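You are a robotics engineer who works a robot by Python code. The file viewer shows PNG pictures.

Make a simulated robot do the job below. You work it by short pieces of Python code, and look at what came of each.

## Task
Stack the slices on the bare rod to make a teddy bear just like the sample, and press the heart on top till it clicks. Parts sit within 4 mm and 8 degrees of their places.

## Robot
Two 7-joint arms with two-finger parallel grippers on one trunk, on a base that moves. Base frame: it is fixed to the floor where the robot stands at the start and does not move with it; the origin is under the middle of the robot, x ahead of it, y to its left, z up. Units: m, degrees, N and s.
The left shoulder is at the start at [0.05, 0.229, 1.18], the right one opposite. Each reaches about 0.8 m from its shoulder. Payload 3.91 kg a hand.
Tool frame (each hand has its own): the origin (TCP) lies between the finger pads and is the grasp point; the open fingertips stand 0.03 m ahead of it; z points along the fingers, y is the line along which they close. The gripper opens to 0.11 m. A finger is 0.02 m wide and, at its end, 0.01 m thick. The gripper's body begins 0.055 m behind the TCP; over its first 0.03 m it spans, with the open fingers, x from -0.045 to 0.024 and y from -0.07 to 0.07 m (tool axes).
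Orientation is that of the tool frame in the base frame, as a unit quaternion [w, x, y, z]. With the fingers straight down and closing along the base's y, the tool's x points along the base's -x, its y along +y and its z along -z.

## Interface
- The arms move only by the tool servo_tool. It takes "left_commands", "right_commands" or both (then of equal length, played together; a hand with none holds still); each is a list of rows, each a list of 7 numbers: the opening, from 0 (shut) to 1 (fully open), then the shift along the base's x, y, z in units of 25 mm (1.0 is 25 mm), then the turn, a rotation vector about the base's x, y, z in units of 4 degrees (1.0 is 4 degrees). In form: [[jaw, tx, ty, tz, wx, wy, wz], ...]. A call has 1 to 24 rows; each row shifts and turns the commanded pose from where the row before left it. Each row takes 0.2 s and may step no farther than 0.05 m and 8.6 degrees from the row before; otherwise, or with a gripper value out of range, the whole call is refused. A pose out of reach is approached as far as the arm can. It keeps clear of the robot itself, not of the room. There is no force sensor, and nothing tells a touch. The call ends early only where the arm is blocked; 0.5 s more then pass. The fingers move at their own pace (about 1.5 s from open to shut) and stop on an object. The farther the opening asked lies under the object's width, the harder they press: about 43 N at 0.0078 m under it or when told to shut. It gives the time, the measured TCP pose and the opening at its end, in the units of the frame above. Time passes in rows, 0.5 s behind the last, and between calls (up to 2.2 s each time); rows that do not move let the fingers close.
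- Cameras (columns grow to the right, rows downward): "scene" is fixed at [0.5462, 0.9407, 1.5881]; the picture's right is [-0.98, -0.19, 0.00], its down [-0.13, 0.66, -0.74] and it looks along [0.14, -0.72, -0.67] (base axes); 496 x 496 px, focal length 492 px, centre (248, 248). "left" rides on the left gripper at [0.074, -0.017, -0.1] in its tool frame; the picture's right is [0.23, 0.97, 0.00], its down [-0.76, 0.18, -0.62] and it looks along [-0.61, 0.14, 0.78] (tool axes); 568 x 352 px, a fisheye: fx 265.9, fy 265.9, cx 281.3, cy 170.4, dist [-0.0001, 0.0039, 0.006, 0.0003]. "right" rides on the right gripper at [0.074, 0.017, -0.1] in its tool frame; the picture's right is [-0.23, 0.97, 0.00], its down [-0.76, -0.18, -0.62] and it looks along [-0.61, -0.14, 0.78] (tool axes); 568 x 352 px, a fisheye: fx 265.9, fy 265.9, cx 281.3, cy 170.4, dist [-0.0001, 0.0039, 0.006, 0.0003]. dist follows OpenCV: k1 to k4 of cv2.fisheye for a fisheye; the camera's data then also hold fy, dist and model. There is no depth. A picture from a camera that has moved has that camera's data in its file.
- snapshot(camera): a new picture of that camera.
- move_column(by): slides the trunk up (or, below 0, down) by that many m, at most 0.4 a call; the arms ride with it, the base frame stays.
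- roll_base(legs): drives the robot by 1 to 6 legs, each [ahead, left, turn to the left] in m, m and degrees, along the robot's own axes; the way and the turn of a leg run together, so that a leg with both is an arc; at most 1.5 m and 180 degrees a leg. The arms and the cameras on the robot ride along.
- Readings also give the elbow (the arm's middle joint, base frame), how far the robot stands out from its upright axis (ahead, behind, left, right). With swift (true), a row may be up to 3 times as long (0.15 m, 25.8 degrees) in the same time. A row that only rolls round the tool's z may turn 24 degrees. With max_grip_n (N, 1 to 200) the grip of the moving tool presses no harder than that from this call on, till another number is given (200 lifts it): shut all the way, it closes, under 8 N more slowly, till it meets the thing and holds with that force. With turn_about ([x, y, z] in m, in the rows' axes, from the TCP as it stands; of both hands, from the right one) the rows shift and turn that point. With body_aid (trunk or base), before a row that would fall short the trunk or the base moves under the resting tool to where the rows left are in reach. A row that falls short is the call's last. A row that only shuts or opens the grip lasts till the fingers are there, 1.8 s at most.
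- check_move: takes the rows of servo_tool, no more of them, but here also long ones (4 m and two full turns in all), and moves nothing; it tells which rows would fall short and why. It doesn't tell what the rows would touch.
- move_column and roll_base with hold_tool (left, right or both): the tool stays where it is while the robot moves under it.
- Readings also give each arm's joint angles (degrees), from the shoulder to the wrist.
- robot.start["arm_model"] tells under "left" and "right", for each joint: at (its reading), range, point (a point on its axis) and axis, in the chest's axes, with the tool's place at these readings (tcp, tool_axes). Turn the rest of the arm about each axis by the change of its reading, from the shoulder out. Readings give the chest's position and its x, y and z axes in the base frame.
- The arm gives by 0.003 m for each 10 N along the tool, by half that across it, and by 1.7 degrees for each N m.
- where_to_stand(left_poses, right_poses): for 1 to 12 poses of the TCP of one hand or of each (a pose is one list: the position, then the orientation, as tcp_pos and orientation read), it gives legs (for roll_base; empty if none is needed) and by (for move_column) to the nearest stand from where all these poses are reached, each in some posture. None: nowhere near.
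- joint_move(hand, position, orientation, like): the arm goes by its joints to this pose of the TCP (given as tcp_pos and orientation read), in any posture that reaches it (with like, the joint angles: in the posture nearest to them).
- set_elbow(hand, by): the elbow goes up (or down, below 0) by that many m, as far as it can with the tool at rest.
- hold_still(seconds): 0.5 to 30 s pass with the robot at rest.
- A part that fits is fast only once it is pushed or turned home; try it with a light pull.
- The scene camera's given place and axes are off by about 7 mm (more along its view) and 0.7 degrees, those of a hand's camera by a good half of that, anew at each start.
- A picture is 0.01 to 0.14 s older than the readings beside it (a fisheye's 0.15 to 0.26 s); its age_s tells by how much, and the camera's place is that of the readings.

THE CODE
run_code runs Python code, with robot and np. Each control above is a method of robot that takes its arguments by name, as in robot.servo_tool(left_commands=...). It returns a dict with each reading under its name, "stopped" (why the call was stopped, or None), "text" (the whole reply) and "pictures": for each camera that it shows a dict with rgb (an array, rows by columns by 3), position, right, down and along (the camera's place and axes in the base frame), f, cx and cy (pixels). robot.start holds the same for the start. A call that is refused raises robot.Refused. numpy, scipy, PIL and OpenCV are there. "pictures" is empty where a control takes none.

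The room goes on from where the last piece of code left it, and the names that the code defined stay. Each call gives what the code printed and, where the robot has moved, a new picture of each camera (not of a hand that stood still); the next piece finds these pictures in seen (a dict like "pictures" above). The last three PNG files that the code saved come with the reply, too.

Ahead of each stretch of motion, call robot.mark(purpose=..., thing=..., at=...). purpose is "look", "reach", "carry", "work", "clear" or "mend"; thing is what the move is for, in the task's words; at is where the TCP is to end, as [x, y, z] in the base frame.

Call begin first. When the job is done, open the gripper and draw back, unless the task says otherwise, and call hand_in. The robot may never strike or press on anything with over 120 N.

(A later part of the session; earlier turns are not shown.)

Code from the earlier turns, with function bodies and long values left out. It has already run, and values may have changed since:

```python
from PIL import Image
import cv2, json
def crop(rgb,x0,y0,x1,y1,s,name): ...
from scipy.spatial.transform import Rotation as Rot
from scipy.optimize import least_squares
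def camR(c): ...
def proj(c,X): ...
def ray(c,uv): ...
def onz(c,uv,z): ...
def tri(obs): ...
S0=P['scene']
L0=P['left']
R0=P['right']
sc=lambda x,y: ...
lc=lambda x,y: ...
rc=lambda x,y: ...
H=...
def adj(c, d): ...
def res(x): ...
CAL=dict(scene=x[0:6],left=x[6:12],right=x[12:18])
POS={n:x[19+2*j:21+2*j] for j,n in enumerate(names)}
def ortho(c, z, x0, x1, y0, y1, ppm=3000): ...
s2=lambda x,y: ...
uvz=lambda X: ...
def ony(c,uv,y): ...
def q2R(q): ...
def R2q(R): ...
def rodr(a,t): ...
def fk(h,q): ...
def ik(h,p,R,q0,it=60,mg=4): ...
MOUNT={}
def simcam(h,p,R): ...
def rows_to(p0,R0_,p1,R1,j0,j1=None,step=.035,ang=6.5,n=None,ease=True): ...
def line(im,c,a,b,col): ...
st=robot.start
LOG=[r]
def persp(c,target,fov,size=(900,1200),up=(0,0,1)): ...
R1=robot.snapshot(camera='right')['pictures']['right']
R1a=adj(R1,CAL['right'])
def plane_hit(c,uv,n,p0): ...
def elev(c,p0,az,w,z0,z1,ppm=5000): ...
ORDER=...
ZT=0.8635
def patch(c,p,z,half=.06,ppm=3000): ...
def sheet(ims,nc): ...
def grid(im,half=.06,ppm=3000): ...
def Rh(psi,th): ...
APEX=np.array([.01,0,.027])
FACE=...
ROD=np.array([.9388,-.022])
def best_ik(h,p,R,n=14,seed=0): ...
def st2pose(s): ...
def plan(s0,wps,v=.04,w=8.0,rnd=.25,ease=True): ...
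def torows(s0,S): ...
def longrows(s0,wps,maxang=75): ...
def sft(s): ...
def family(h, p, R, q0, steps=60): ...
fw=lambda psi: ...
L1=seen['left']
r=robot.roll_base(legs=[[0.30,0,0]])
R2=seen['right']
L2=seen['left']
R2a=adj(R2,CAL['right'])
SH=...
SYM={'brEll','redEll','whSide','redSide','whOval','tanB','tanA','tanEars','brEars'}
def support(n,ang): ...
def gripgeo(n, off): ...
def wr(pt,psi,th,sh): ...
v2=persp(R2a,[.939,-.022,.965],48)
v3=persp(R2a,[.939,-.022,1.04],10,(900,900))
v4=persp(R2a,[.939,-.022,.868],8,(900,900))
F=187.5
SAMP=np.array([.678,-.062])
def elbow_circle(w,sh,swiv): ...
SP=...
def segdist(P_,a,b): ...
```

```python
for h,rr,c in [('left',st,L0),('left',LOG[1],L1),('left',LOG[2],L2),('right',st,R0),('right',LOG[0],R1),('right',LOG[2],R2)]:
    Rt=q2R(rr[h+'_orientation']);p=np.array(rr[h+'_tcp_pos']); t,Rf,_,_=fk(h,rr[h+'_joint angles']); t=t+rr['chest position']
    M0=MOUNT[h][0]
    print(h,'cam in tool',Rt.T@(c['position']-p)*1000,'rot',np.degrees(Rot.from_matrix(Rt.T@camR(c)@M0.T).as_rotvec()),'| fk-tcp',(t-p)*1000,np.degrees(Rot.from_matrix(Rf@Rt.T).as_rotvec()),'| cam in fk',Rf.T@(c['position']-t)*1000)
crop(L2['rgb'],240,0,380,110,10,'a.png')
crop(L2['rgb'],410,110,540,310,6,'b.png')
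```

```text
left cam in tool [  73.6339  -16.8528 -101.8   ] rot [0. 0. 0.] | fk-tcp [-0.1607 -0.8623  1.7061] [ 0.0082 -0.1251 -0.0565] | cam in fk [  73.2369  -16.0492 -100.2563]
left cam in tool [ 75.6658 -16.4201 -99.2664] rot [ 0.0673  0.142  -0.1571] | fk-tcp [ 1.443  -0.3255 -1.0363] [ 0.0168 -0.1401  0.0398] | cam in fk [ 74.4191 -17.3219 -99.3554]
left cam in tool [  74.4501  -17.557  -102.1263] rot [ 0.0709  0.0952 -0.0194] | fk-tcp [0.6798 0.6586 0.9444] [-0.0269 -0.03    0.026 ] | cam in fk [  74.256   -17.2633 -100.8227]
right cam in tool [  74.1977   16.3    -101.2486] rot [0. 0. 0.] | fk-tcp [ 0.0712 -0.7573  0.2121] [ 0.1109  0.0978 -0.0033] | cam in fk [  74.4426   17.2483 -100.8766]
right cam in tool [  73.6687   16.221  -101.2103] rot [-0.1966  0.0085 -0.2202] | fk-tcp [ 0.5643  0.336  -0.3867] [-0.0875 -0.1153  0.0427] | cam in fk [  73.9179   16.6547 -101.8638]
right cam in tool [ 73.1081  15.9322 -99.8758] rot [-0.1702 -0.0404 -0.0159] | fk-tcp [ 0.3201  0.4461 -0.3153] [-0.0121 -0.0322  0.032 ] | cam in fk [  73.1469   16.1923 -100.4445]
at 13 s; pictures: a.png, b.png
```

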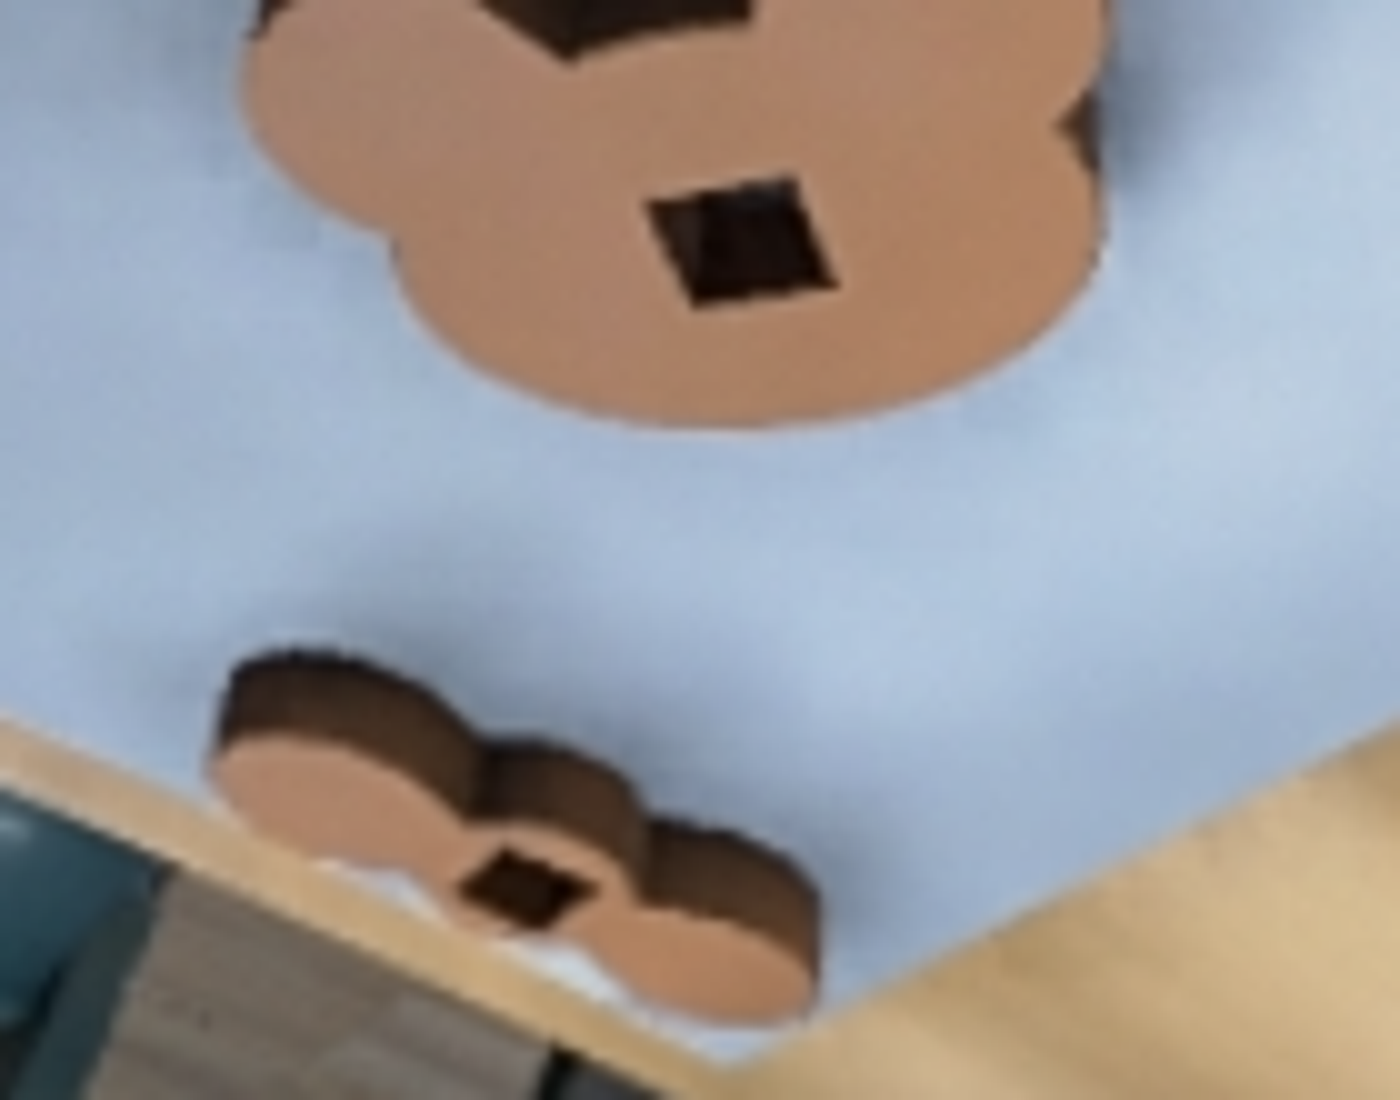

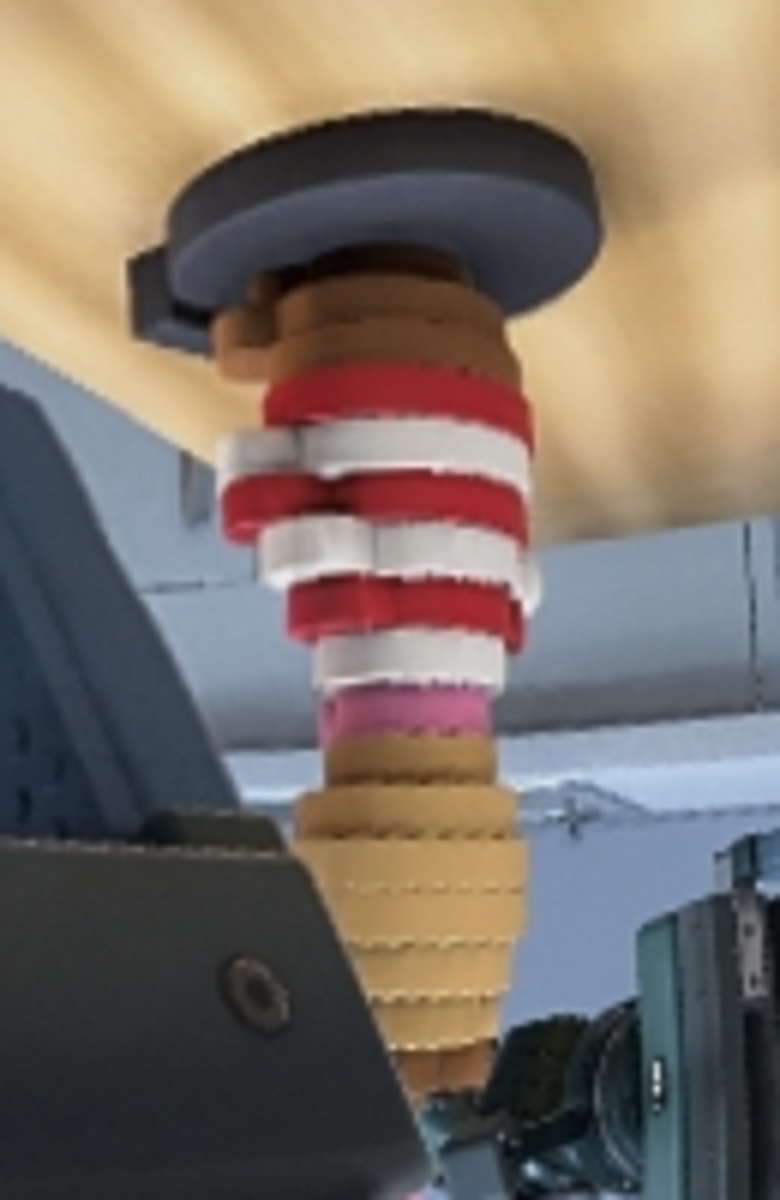

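```python
Ms=[]
for h,rr,c in [('left',st,L0),('left',LOG[1],L1),('left',LOG[2],L2),('right',st,R0),('right',LOG[0],R1),('right',LOG[2],R2)]:
    for Rt in (q2R(rr[h+'_orientation']),fk(h,rr[h+'_joint angles'])[1]):
        M=Rt.T@camR(c)
        if h=='right': M=np.diag([1,-1,1])@M@np.diag([-1,1,1])
        Ms.append(M)
MR=Rot.from_matrix(np.array(Ms)).mean().as_matrix(); MT=np.array([.074,-.0168,-.1004]); print(MR)
def pose_from_cam(c):
    R=camR(c)@MR.T; return c['position']-R@MT,R
def state_of(p,R):
    z=R[:,2]; th=np.degrees(np.arccos(-z[2])); psi=np.degrees(np.arctan2(-R[0,1],R[1,1])); return np.r_[p+R@APEX,psi,th,np.degrees(np.arcsin(R[2,1]))]
print(state_of(*pose_from_cam(L2)))
CUR=state_of(*pose_from_cam(L2)); CUR[5]=1
PICS=[]
def go(wps,v=.04,w=8.0,rnd=.25,grip=None,ease=True,pre=0,post=0,dry=False):
    global CUR,r
    S=plan(CUR,wps,v,w,rnd,ease); rows=torows(CUR,S)
    rows=[[rows[0][0],0,0,0,0,0,0]]*pre+rows+[[rows[-1][0],0,0,0,0,0,0]]*post
    if dry: return rows
    k=int(np.ceil(len(rows)/24)); m=int(np.ceil(len(rows)/k))
    for i in range(k):
        kw=dict(max_grip_n=grip) if grip else {}
        r=robot.servo_tool(left_commands=rows[i*m:(i+1)*m],**kw); LOG.append(r)
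        if r['stopped']: print('STOPPED',r['text']); raise RuntimeError('stopped')
    CUR=S[-1].copy(); return len(rows)
def snapL(tag=''):
    c=robot.snapshot(camera='left')['pictures']['left']; c['tag']=tag; c['cmd']=CUR.copy(); c['read']=r; PICS.append(c)
    a=state_of(*pose_from_cam(c)); b=state_of(np.array(r['left_tcp_pos']),q2R(r['left_orientation'])); t,Rf,_,_=fk('left',r['left_joint angles']); d=state_of(t+r['chest position'],Rf)
    def df(a): e=a-np.r_[CUR[:5],0]; e[3]=(e[3]+180)%360-180; e[:3]*=1000; return np.round(e,2)
    print(tag,'cmd',CUR,'\n  cam',df(a),'tcp',df(b),'fk',df(d),'\n  w',r['left_gripper_width'],'q',r['left_joint angles'],'chest z',r['chest position'][2],'t',r['clock'])
    return c
tg=np.r_[np.r_[POS['brFeet'],.898]-.004*fw(-114),-114,35,.75]
robot.mark(purpose='reach',thing='first slice (small brown one with feet)',at=[float(v) for v in st2pose(np.r_[POS['brFeet'],.854,-114,35,0])[0]])
go([tg]); L3=snapL('hover brFeet')
crop(L3['rgb'],180,0,400,160,6,'a.png')
```

```text
[[ 0.2267 -0.7618 -0.6069]
 [ 0.974   0.177   0.1416]
 [-0.0004 -0.6232  0.7821]]
[   0.6317    0.2534    0.9407 -148.8165   34.9366   -0.1147]
hover brFeet cmd [   0.6318    0.2404    0.898  -114.       35.        0.75  ] 
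  cam [-0.09 -0.71 -0.68  0.13  0.11 -0.21] tcp [ 0.05 -1.63 -0.16  0.13 -0.04 -0.27] fk [-0.31 -0.56  0.36  0.23  0.02 -0.28] 
  w 0.0821 q [59.8, 69.5, -72.7, 108.1, 111.8, -76.1, -82.5] chest z 1.1834 t 15.3
at 15 s; pictures: scene, left, a.png
```

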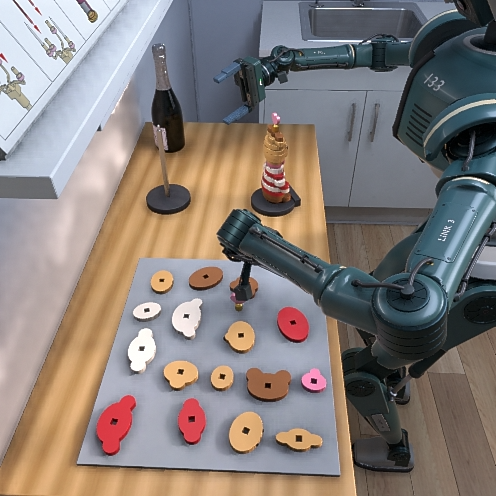

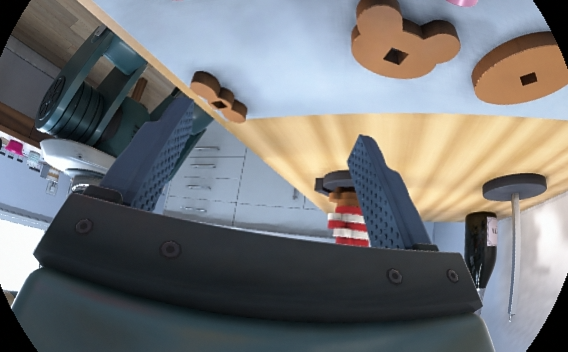

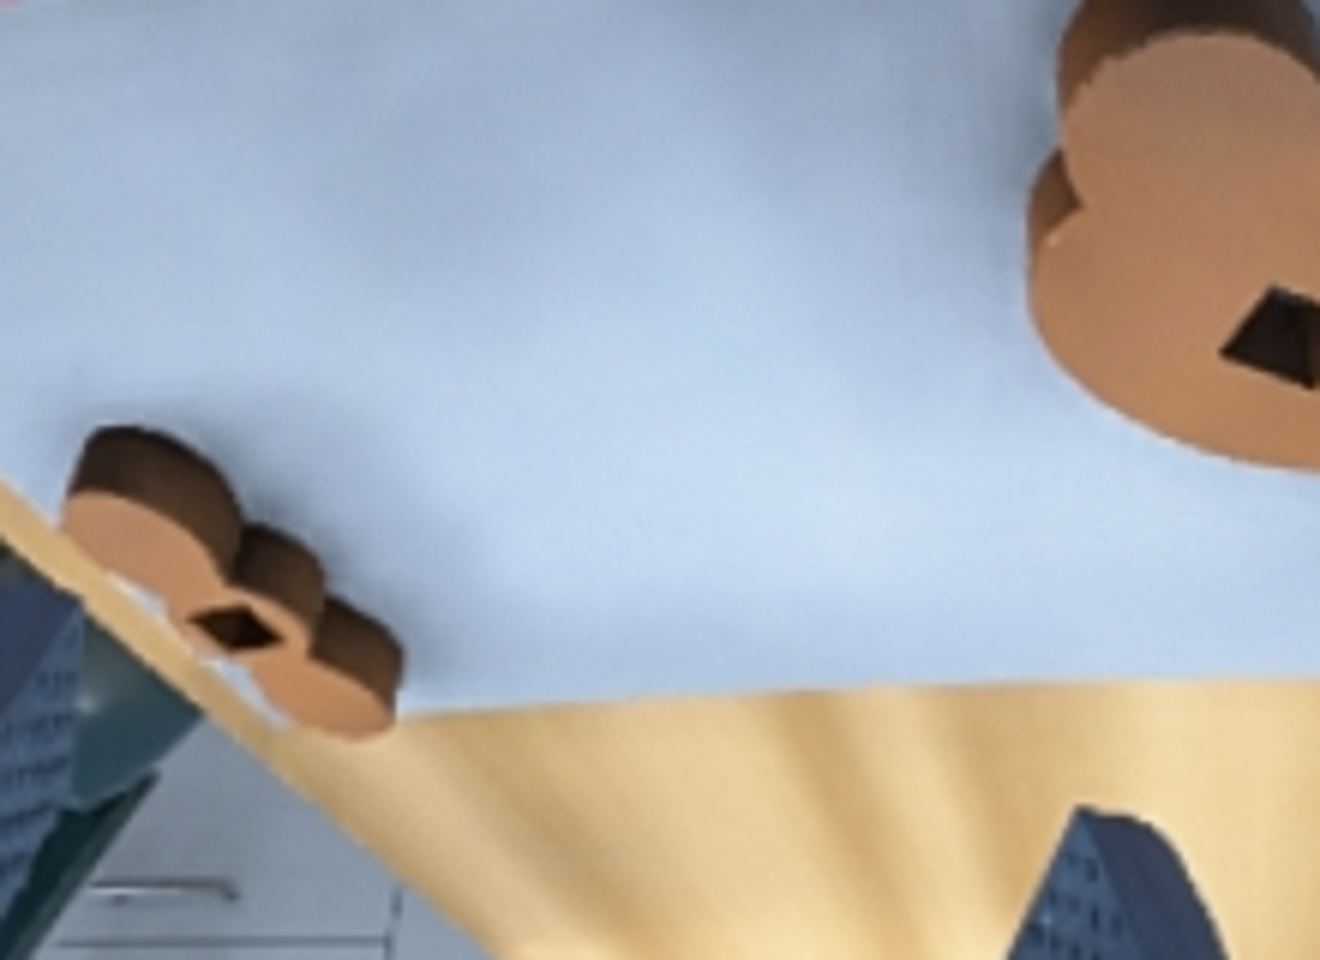

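```python
for nm,c in (('L2',L2),('L3',L3)):
    ca=adj(c,CAL['left']); print(nm,c['position'],c['along'])
    for n in ('brFeet','brEars','brEll','redEll'): print('  ',n,proj(ca,np.r_[POS[n],ZT]))
    print('   rod',proj(ca,np.r_[ROD,.86]),proj(ca,np.r_[ROD,1.057]))
print(onz(adj(L3,CAL['left']),np.array([395.,57]),ZT),onz(adj(L3,CAL['left']),np.array([219.5,104.5]),ZT),onz(adj(L3,CAL['left']),np.array([529,79.]),ZT))
print(onz(adj(L2,CAL['left']),np.array([314.3,24.3]),ZT),onz(adj(L2,CAL['left']),np.array([292.8,88.9]),ZT))
print(POS['brFeet'],POS['brEars'],POS['brEll'])
crop(seen['scene']['rgb'],180,190,330,330,8,'a.png')
```

```text
L2 [0.7304 0.3326 1.0085] [-0.7358 -0.6102 -0.2939]
   brFeet [310.7292  35.6143]
   brEars [290.6362  95.9688]
   brEll [508.3138 -60.996 ]
   redEll [169.2428   6.0113]
   rod [646.3796 113.5013] [680.9389 294.5786]
L3 [0.6674 0.3613 0.9648] [-0.2544 -0.9222 -0.2913]
   brFeet [286.7991  71.0164]
   brEars [216.2636 111.9212]
   brEll [514.446   84.9222]
   redEll [133.0282 -38.9757]
   rod [508.7149 194.3932] [504.7206 321.2202]
[0.692  0.2504 0.8635] [0.5685 0.2007 0.8635] [0.7799 0.2478 0.8635]
[0.6396 0.2434 0.8635] [0.5706 0.1966 0.8635]
[0.6302 0.2368] [0.5602 0.1894] [0.7731 0.2397]
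at 15 s; pictures: a.png
```

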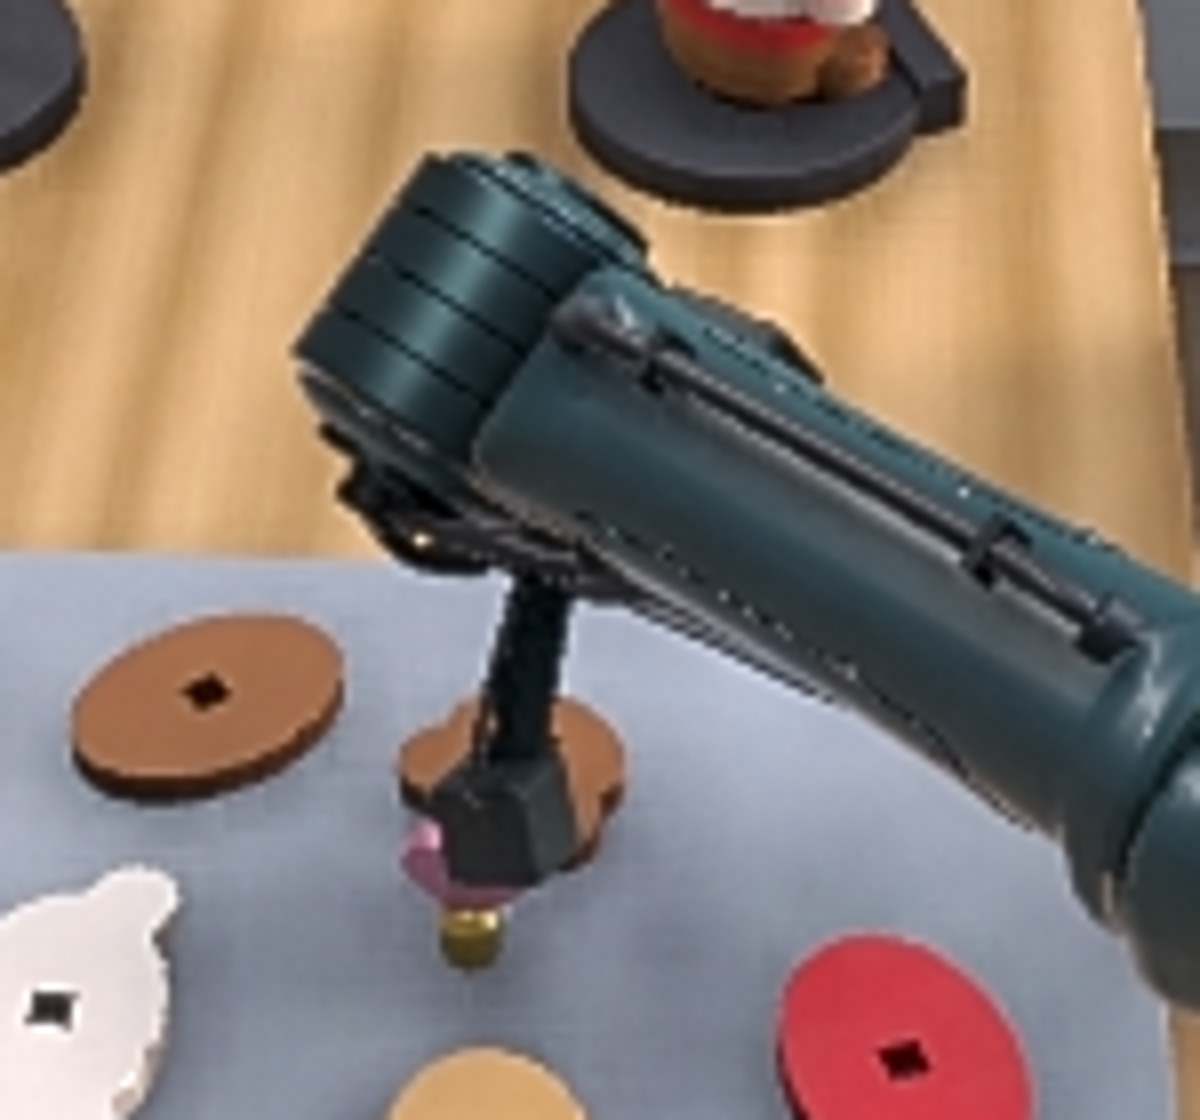

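```python
from scipy.ndimage import map_coordinates
HOLE=10.5
def outline(sh,hole=None,step=1.5):
    hole=HOLE if hole is None else hole
    pts=[];nr=[];idx=[]
    for k,(f,s_,a,b) in enumerate(sh):
        t=np.linspace(0,2*np.pi,int(2*np.pi*max(a,b)/step),endpoint=False)
        p=np.c_[f+a*np.cos(t),s_+b*np.sin(t)]; n=np.c_[np.cos(t)/a,np.sin(t)/b]; n/=np.linalg.norm(n,axis=1)[:,None]
        ok=np.ones(len(t),bool)
        for j,(f2,s2_,a2,b2) in enumerate(sh):
            if j!=k: ok&=((p[:,0]-f2)/(a2+1.2))**2+((p[:,1]-s2_)/(b2+1.2))**2>1
        pts.append(p[ok]);nr.append(n[ok]);idx+=[(k,tt) for tt in t[ok]]
    for e in range(4):
        d=np.array([np.cos(e*np.pi/2),np.sin(e*np.pi/2)]); tt=np.array([-d[1],d[0]])
        for u_ in np.linspace(-.33,.33,8):
            pts.append((d*hole/2+tt*u_*hole)[None]); nr.append(-d[None]); idx.append((-1-e,u_))
    return np.vstack(pts),np.vstack(nr),np.array(idx)
def shape_pts(sh,hole,idx):
    out=np.zeros((len(idx),2)); sh=np.array(sh,float)
    m=idx[:,0]>=0; k=idx[m,0].astype(int); t=idx[m,1]
    out[m]=np.c_[sh[k,0]+sh[k,2]*np.cos(t),sh[k,1]+sh[k,3]*np.sin(t)]
    e=(-1-idx[~m,0])*np.pi/2; u_=idx[~m,1]
    out[~m]=hole*np.c_[np.cos(e)/2-np.sin(e)*u_,np.sin(e)/2+np.cos(e)*u_]
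    return out
def sh2v(sh): return np.array([sh[0][2],sh[0][3]]+([] if len(sh)==1 else list(sh[1])),float)
def v2sh(v,sh):
    o=[(0,0,v[0],v[1])]
    if len(sh)==2: o.append((v[2],0,v[4],v[5]))
    if len(sh)==3: o+=[(v[2],v[3],v[4],v[5]),(v[2],-v[3],v[4],v[5])]
    return o
def to3(p,x):
    # x: X,Y,Z,yaw,(pitch about side axis),(roll) ; p in mm
    R=Rot.from_euler('ZYX',[x[3],x[4],x[5]],degrees=True).as_matrix()
    return np.array(x[:3])+np.c_[p/1000,np.zeros(len(p))]@R.T
def samp(img,uv):
    return np.stack([map_coordinates(img[...,k],[uv[...,1]-.5,uv[...,0]-.5],order=3,mode='nearest',prefilter=False) for k in range(3)],-1)
from scipy.ndimage import spline_filter
def prep(c):
    if 'sp' not in c: c['sp']=np.stack([spline_filter(c['rgb'][...,k].astype(float)) for k in range(3)],-1)
    return c['sp']
def edges(c,x,sh,hole,win,occ=None,minc=14):
    img=prep(c); p,n,idx=outline(sh,hole); X=to3(p,x); uv=proj(c,X)
    tg_=proj(c,to3(p+.2*np.c_[-n[:,1],n[:,0]],x))-uv; tg_/=np.linalg.norm(tg_,axis=1)[:,None]
    nn=np.c_[tg_[:,1],-tg_[:,0]]; o=proj(c,to3(p+.2*n,x))-uv; nn*=np.sign((nn*o).sum(1))[:,None]
    ring=np.array([[np.cos(a)*9.,np.sin(a)*9.] for a in np.arange(0,6.28,np.pi/2)]+[[0,12],[0,-12],[0,15],[0,-15]]); top=np.median(samp(img,proj(c,to3(ring,x))),0)
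    ts=np.arange(-win-2,win+2.01,.2); pr=samp(img,uv[:,None]+ts[None,:,None]*nn[:,None])
    g=np.linalg.norm(pr[:,4:]-pr[:,:-4],axis=2)/.8; tg2=ts[2:-2]
    inner=np.linalg.norm(samp(img,uv[:,None]+(tg2[None,:,None]-1.8)*nn[:,None])-top,axis=2)
    sc_=g*np.exp(-.5*(tg2/win)**2)*np.exp(-.5*(inner/45)**2)*(np.abs(tg2)<=win)
    k=sc_.argmax(1); off=np.zeros(len(k)); gv=g[np.arange(len(k)),k]
    for i,kk in enumerate(k):
        a=max(kk-5,0);b=min(kk+6,g.shape[1]); kk=a+g[i,a:b].argmax(); a=max(kk-5,0);b=min(kk+6,g.shape[1])
        w=np.clip(g[i,a:b]-.5*g[i,kk],0,None); off[i]=(w*tg2[a:b]).sum()/(w.sum()+1e-9)
    Hh,Ww=c['rgb'].shape[:2]
    ok=(gv>minc)&(inner[np.arange(len(k)),k]<75)&(uv[:,0]>3)&(uv[:,0]<Ww-3)&(uv[:,1]>3)&(uv[:,1]<Hh-3)
    if occ is not None: ok&=~occ(X,uv,p)
    return idx[ok],(uv+off[:,None]*nn)[ok],nn[ok]
def fit_slice(c,n,x0,free=(0,1,3),shape=False,wins=(6,4,2.5,1.5,1.5),occ=None,sh=None,hole=None,minc=14):
    x=np.array(x0,float); sh=SH[n] if sh is None else sh; hole=HOLE if hole is None else hole; free=list(free); v0=sh2v(sh); scl=np.array([.001,.001,.001,1,1,1])
    for it,win in enumerate(wins):
        idx,e,nn=edges(c,x,sh,hole,win,occ,minc); shp=shape and it>=1
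        def unpack(a):
            xx=x.copy(); xx[free]+=a[:len(free)]*scl[free]
            if shp: return xx,v2sh(a[len(free):-1],sh),a[-1]
            return xx,sh,hole
        def rs(a):
            xx,s2_,h2=unpack(a); rr=((proj(c,to3(shape_pts(s2_,h2,idx),xx))-e)*nn).sum(1)
            if shp: rr=np.r_[rr,(a[len(free):-1]-v0)*.15]
            return rr
        a0=np.zeros(len(free))
        if shp: a0=np.r_[a0,sh2v(sh),hole]
        s_=least_squares(rs,a0,loss='cauchy',f_scale=max(.35,win/5)); x,sh,hole=unpack(s_.x); rr=s_.fun[:len(idx)]
    return dict(x=x,sh=sh,hole=hole,rms=float(np.median(np.abs(rr))*1.48),n=len(idx),idx=idx,e=e,nn=nn,uv=proj(c,x[:3]))
def show(c,f,s=8,half=(70,50),flip=True):
    u0,v0=np.round(f['uv']).astype(int); x0=max(u0-half[0],0);y0=max(v0-half[1],0)
    im=cv2.resize(c['rgb'][y0:y0+2*half[1],x0:x0+2*half[0]],None,fx=s,fy=s,interpolation=cv2.INTER_CUBIC)
    p,n,idx=outline(f['sh'],f['hole'],1.)
    for u_ in (proj(c,to3(p,f['x']))-[x0,y0])*s: cv2.circle(im,(int(u_[0]),int(u_[1])),1,(0,255,0),-1)
    for u_ in (f['e']-[x0,y0])*s: cv2.circle(im,(int(u_[0]),int(u_[1])),2,(255,0,255),-1)
    return np.ascontiguousarray(im[::-1,::-1]) if flip else im
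L3a=adj(L3,CAL['left']);L2a=adj(L2,CAL['left'])
f3=fit_slice(L3a,'brFeet',[.692,.2504,ZT,66,0,0],shape=True); print({k:f3[k] for k in('x','sh','hole','rms','n','uv')})
f2=fit_slice(L2a,'brFeet',[.6396,.2434,ZT,66,0,0],sh=f3['sh'],hole=f3['hole']); print({k:f2[k] for k in('x','rms','n','uv')})
Image.fromarray(show(L3a,f3)).save('a.png');Image.fromarray(show(L2a,f2)).save('b.png')
crop(L3['rgb'],470,160,568,335,7,'c.png')
```

```text
{'x': array([ 0.6922,  0.2509,  0.8635, 67.3357,  0.    ,  0.    ]), 'sh': [(0, 0, np.float64(18.22478906065043), np.float64(24.715042551457838)), (np.float64(16.708197696913604), np.float64(17.927208347260006), np.float64(11.389819871657718), np.float64(10.679295072539986)), (np.float64(16.708197696913604), np.float64(-17.927208347260006), np.float64(11.389819871657718), np.float64(10.679295072539986))], 'hole': np.float64(10.324817905284451), 'rms': 0.28768148160260054, 'n': 161, 'uv': array([395.5948,  56.394 ])}
{'x': array([ 0.6395,  0.2434,  0.8635, 64.4677,  0.    ,  0.    ]), 'rms': 0.25364311371750975, 'n': 124, 'uv': array([314.1526,  24.405 ])}
at 15 s; pictures: a.png, b.png, c.png
```

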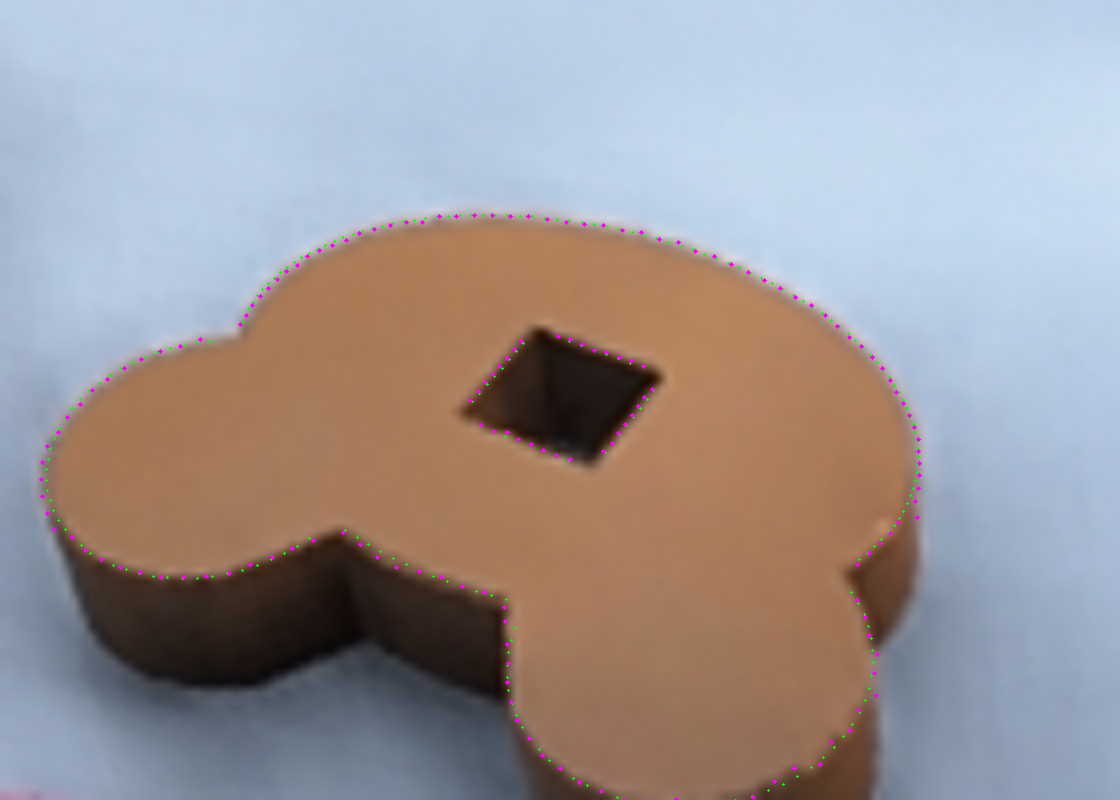

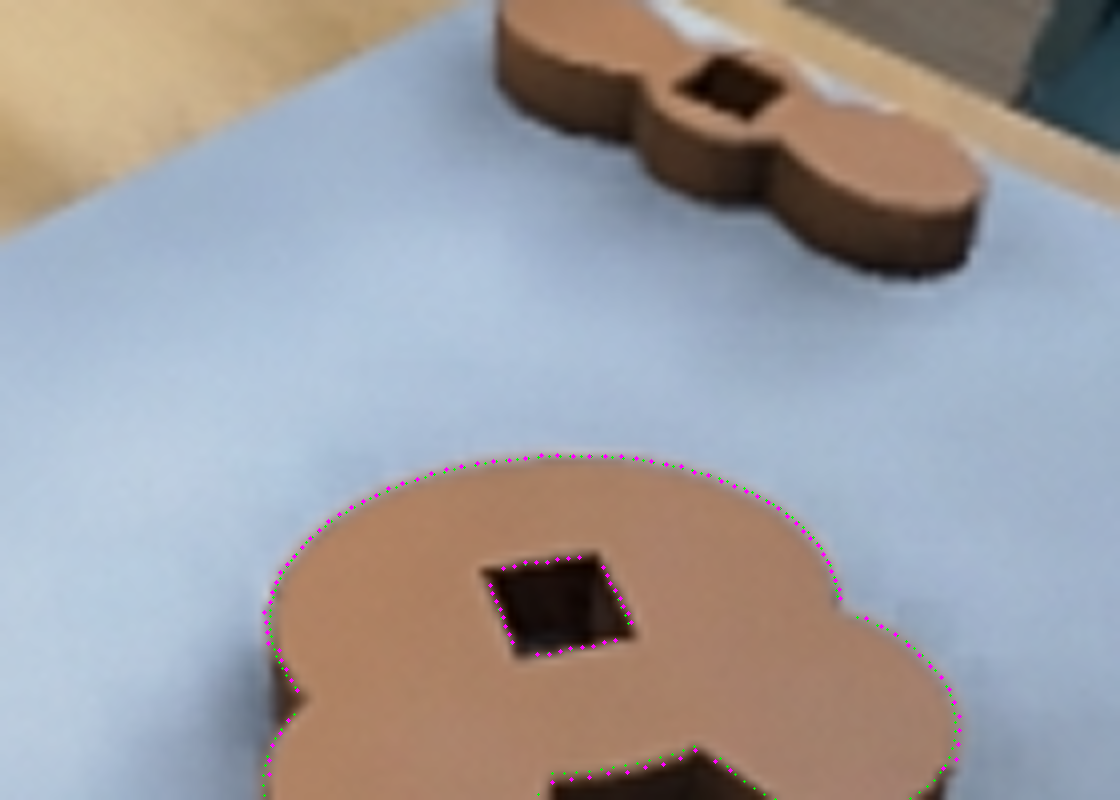

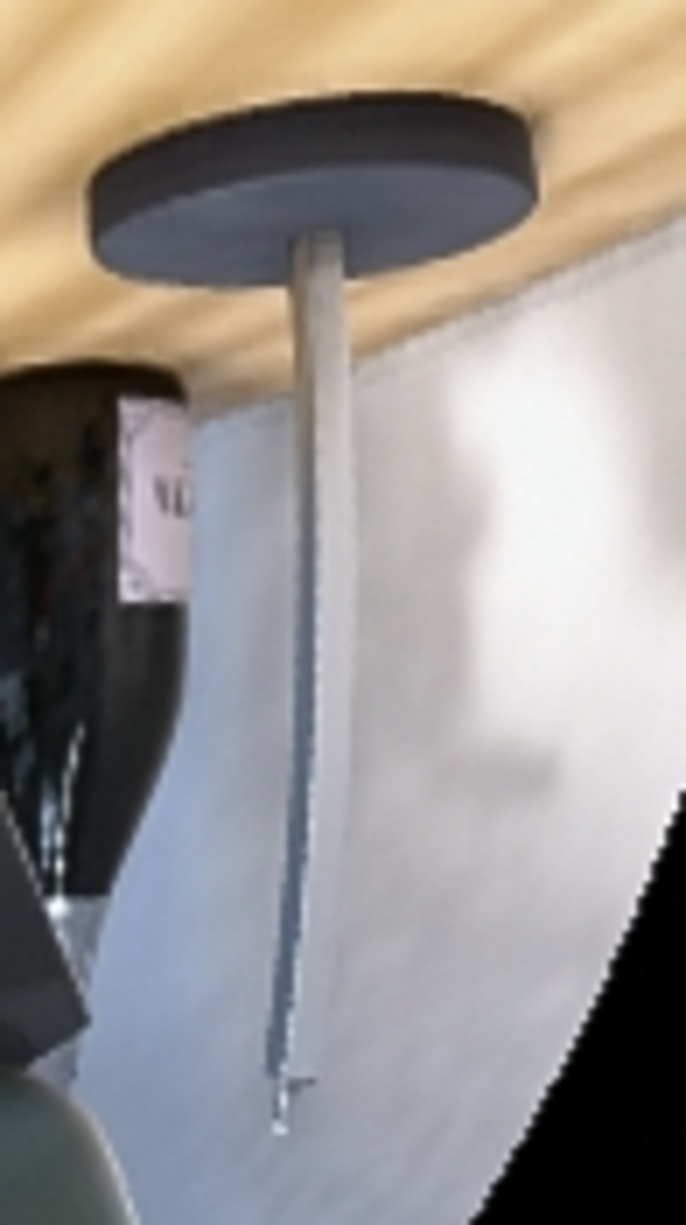

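```python
OBS=[] # (picture key, landmark, uv, sigma)
PK=dict(S0=(S0,'scene',0),L0=(L0,'left',0),R0=(R0,'right',0),R1=(R1,'right',0),R2=(R2,'right',1),L2=(L2,'left',1),L3=(L3,'left',1))
for n,o in H.items():
    for k,uv in o.items():
        key={'s':'S0','l':'L0','r':'R0'}[k]; ca=adj(PK[key][0],CAL[PK[key][1]]); X=onz(ca,uv,ZT)
        f=fit_slice(ca,n,[X[0],X[1],ZT,FACE[n],0,0],wins=(2,1.5,1.2))
        good=np.linalg.norm(f['uv']-uv)<.8
        if not good: print(n,k,f['uv']-uv)
        OBS.append((key,n,f['uv'] if good else uv,.25 if good else .5))
        if k=='s': FACE[n]=f['x'][3]
for key,n,uv in [('L2','brEars',(292.8,88.9)),('L3','brEars',(219.5,104.5)),('L3','brEll',(529,79.))]:
    ca=adj(PK[key][0],CAL['left']); X=onz(ca,np.array(uv),ZT); f=fit_slice(ca,n,[X[0],X[1],ZT,FACE[n],0,0],shape=True,wins=(3,2.5,2,1.5)); print(key,n,f['x'],sh2v(f['sh']),f['hole'],f['rms'],f['uv']); OBS.append((key,n,f['uv'],.25))
OBS.append(('L2','brFeet',f2['uv'],.2))
vv=lambda v_,c,p:proj(c,c['position']+ray(v_,np.array(p,float)))
vR1=persp(R1a,[.939,-.021,.965],28)
OBS+=[('S0','rodtip',s2(171,210),.6),('R1','rodtip',vv(vR1,R1a,(455,203)),.5),('R2','rodtip',vv(v3,R2a,(492,178)),.4),('L3','rodtip',np.array([470+280/7,160+1135/7]),.5),
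('S0','rodbase',s2(229,640),.7),('R1','rodbase',vv(vR1,R1a,(451,1018)),.6),('R2','rodbase',vv(v4,R2a,(478,525)),.5),('L3','rodbase',np.array([470+316/7,160+238/7]),.5)]
print({k:round(v,1) for k,v in FACE.items()})
a=cv2.resize(L3['rgb'][85:140,165:220],None,fx=14,fy=14,interpolation=cv2.INTER_CUBIC);b=cv2.resize(L3['rgb'][122:177,335:390],None,fx=14,fy=14,interpolation=cv2.INTER_CUBIC)
Image.fromarray(np.hstack([a,b])).save('a.png')
a=cv2.resize(L2['rgb'][85:140,140:195],None,fx=14,fy=14,interpolation=cv2.INTER_CUBIC);b=cv2.resize(L2['rgb'][122:177,350:405],None,fx=14,fy=14,interpolation=cv2.INTER_CUBIC)
Image.fromarray(np.hstack([a,b])).save('b.png')
```

```text
L2 brEars [  0.5704   0.1968   0.8635 192.8394   0.       0.    ] [ 9.6726 10.5565  0.0726 20.3658  8.5277 12.673 ] 10.150004209682688 0.22477801264633998 [292.5238  88.8928]
L3 brEars [  0.5684   0.2003   0.8635 192.8957   0.       0.    ] [ 9.5561 10.0647  0.01   19.9472  8.3611 12.3702] 9.947720618898517 0.22512177246878723 [219.5267 104.7896]
L3 brEll [  0.7795   0.2479   0.8635 -48.2852   0.       0.    ] [26.9431 37.431 ] 10.436345218044513 0.1931086154147492 [528.5929  78.7421]
{'brFeet': np.float64(68.7), 'brLegs': np.float64(-84.4), 'brEll': np.float64(-47.9), 'redEll': np.float64(27.1), 'whBig': np.float64(184.1), 'redBig': np.float64(181.3), 'whSide': np.float64(188.8), 'redSide': np.float64(197.7), 'whOval': np.float64(-60.3), 'pink': np.float64(-90.8), 'tanB': np.float64(176.4), 'muzzle': np.float64(90.6), 'nose': np.float64(15.9), 'eyes': np.float64(169.0), 'tanA': np.float64(193.3), 'tanEars': np.float64(-84.0), 'brEars': np.float64(192.2)}
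at 15 s; pictures: a.png, b.png
```

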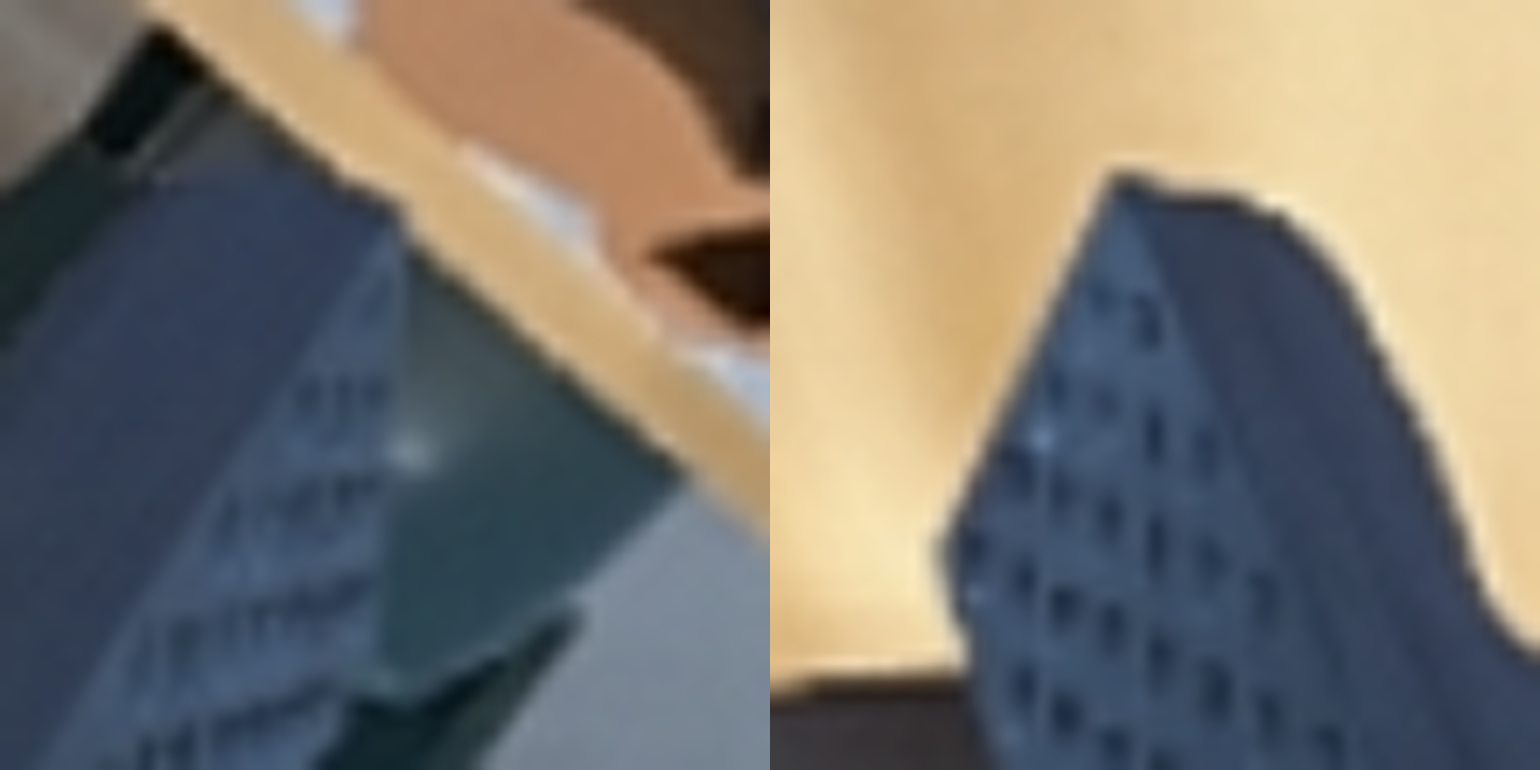

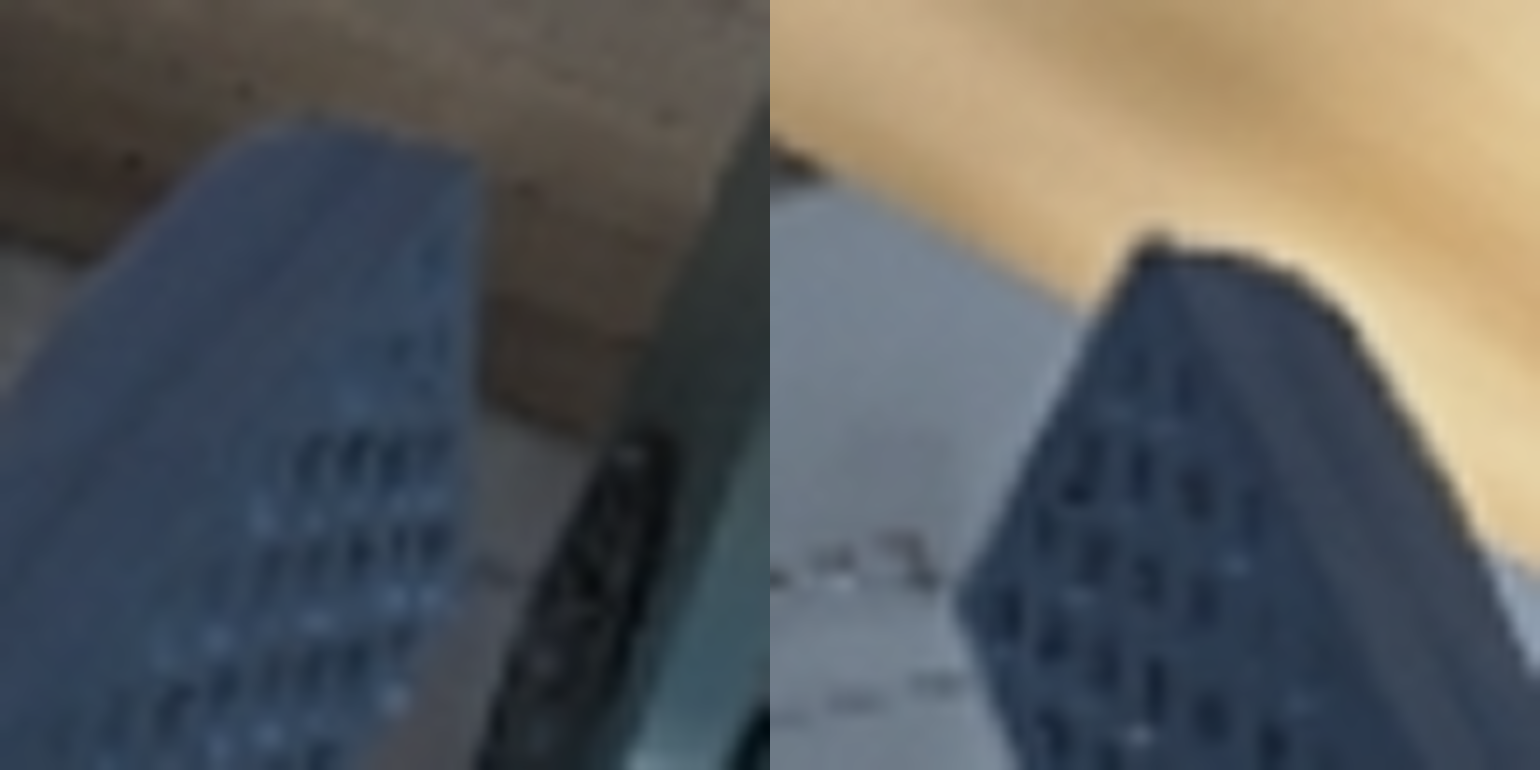

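```python
sn=robot.snapshot(camera='left'); print(sn.keys()); c=sn['pictures']['left']; print(c['position'],L3['position'],np.abs(c['rgb'].astype(float)-L3['rgb'])[120:170,340:380].mean())
FC={0.1101:{(-1,1):(173.9,96.3),(-1,-1):(173.0,128.4),(1,1):(376.9,138.8),(1,-1):(363.2,165.0)},0.0821:{(-1,1):(193.9,100.4),(-1,-1):(192.0,131.8),(1,1):(359.9,134.1),(1,-1):(346.9,161.1)}}
def toolcam(d=None):
    c=dict(L0); c.pop('sp',None); c['right'],c['down'],c['along']=MR.T; c['position']=MT.copy(); return c if d is None else adj(c,d)
tc=toolcam()
for w,o in FC.items():
    for (sy,sx),uv in o.items():
        print(w,sy,sx,plane_hit(tc,np.array(uv),np.array([0,0,1.]),np.array([0,0,.03]))*1000)
a=cv2.resize(c['rgb'][60:260,100:460],None,fx=4,fy=4,interpolation=cv2.INTER_CUBIC); Image.fromarray(a).save('a.png')
```

```text
dict_keys(['stopped', 'text', 'taken', 'pictures'])
[0.6674 0.3613 0.9648] [0.6674 0.3613 0.9648] 1.405
0.1101 -1 1 [ 10.166  -62.4848  30.    ]
0.1101 -1 -1 [-10.7765 -62.6744  30.    ]
0.1101 1 1 [ 9.3677 57.1268 30.    ]
0.1101 1 -1 [-11.0869  56.6459  30.    ]
0.0821 -1 1 [  9.5497 -50.6587  30.    ]
0.0821 -1 -1 [-10.8764 -50.6715  30.    ]
0.0821 1 1 [ 9.6282 45.4005 30.    ]
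0.0821 1 -1 [-10.7262  44.9227  30.    ]
at 15 s; pictures: a.png
```

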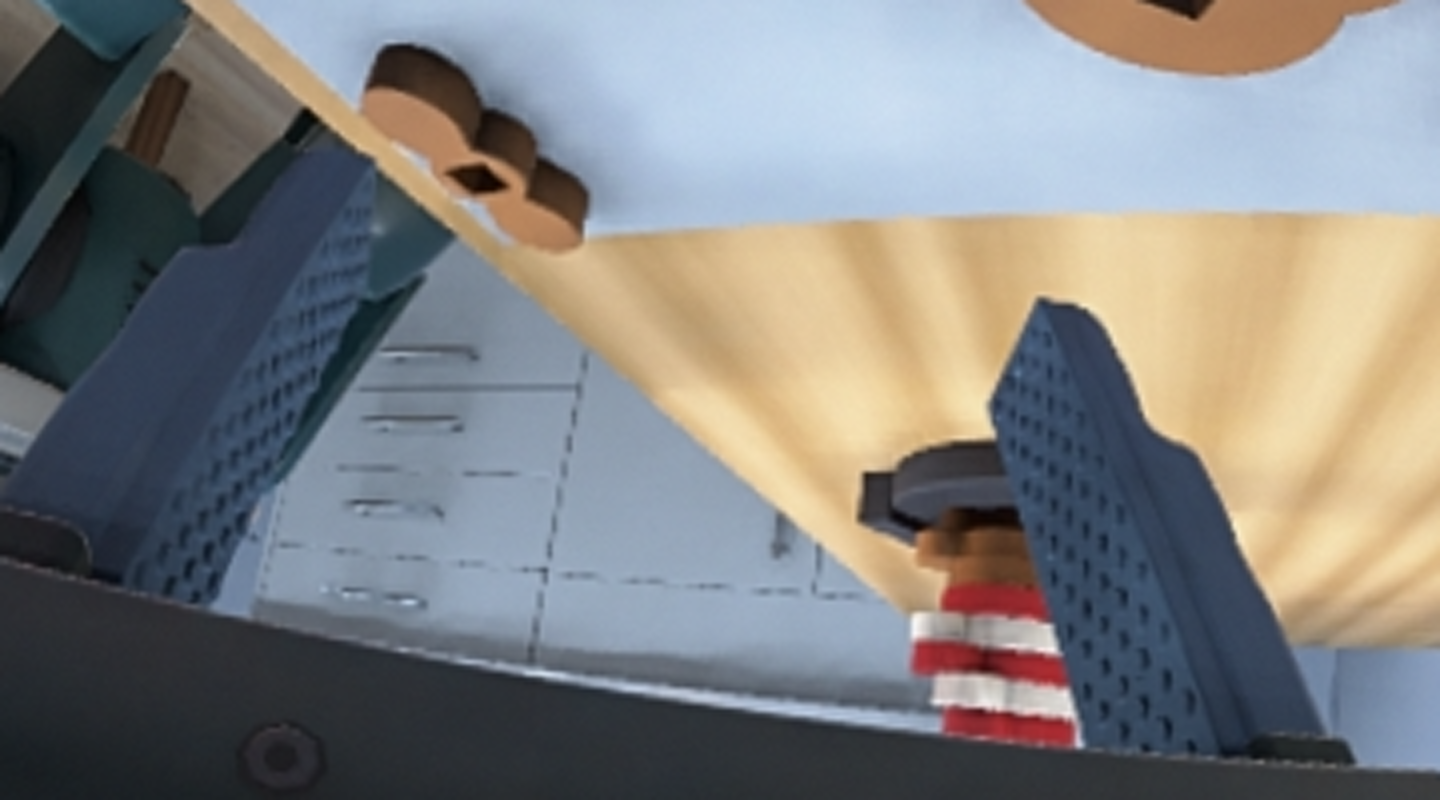

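```python
ex=np.array([1.,0,0])
for nm,pts,xx in [('R far',[(346.9,161.1),(100+1040/4,60+565/4),(371.3,246.3)],-.0108),('L far',[(192,131.8),(100+285/4,60+462/4),(151.8,210.8)],-.0108),('R near',[(359.9,134.1),(100+1140/4,60+540/4),(100+1222/4,60+750/4)],.0096),('L near',[(193.9,100.4),(100+235/4,60+378/4),(100+122/4,60+580/4)],.0096)]:
    print(nm,[plane_hit(tc,np.array(p),ex,ex*xx)*1000 for p in pts])
a=cv2.resize(L0['rgb'][60:260,80:480],None,fx=4,fy=4,interpolation=cv2.INTER_CUBIC); Image.fromarray(a).save('a.png')
```

```text
R far [array([-10.8   ,  44.9765,  30.1136]), array([-10.8   ,  45.3948,  -5.0532]), array([-10.8   ,  44.6219, -34.1892])]
L far [array([-10.8   , -50.641 ,  29.8826]), array([-10.8   , -49.9925, -10.006 ]), array([-10.8   , -51.4177, -33.0921])]
R near [array([ 9.6   , 45.4278, 30.0571]), array([  9.6   ,  44.5935, -21.4249]), array([  9.6   ,  45.0246, -49.528 ])]
L near [array([  9.6   , -50.6323,  29.8983]), array([  9.6   , -50.799 , -21.3947]), array([  9.6   , -50.8101, -48.9187])]
at 15 s; pictures: a.png
```

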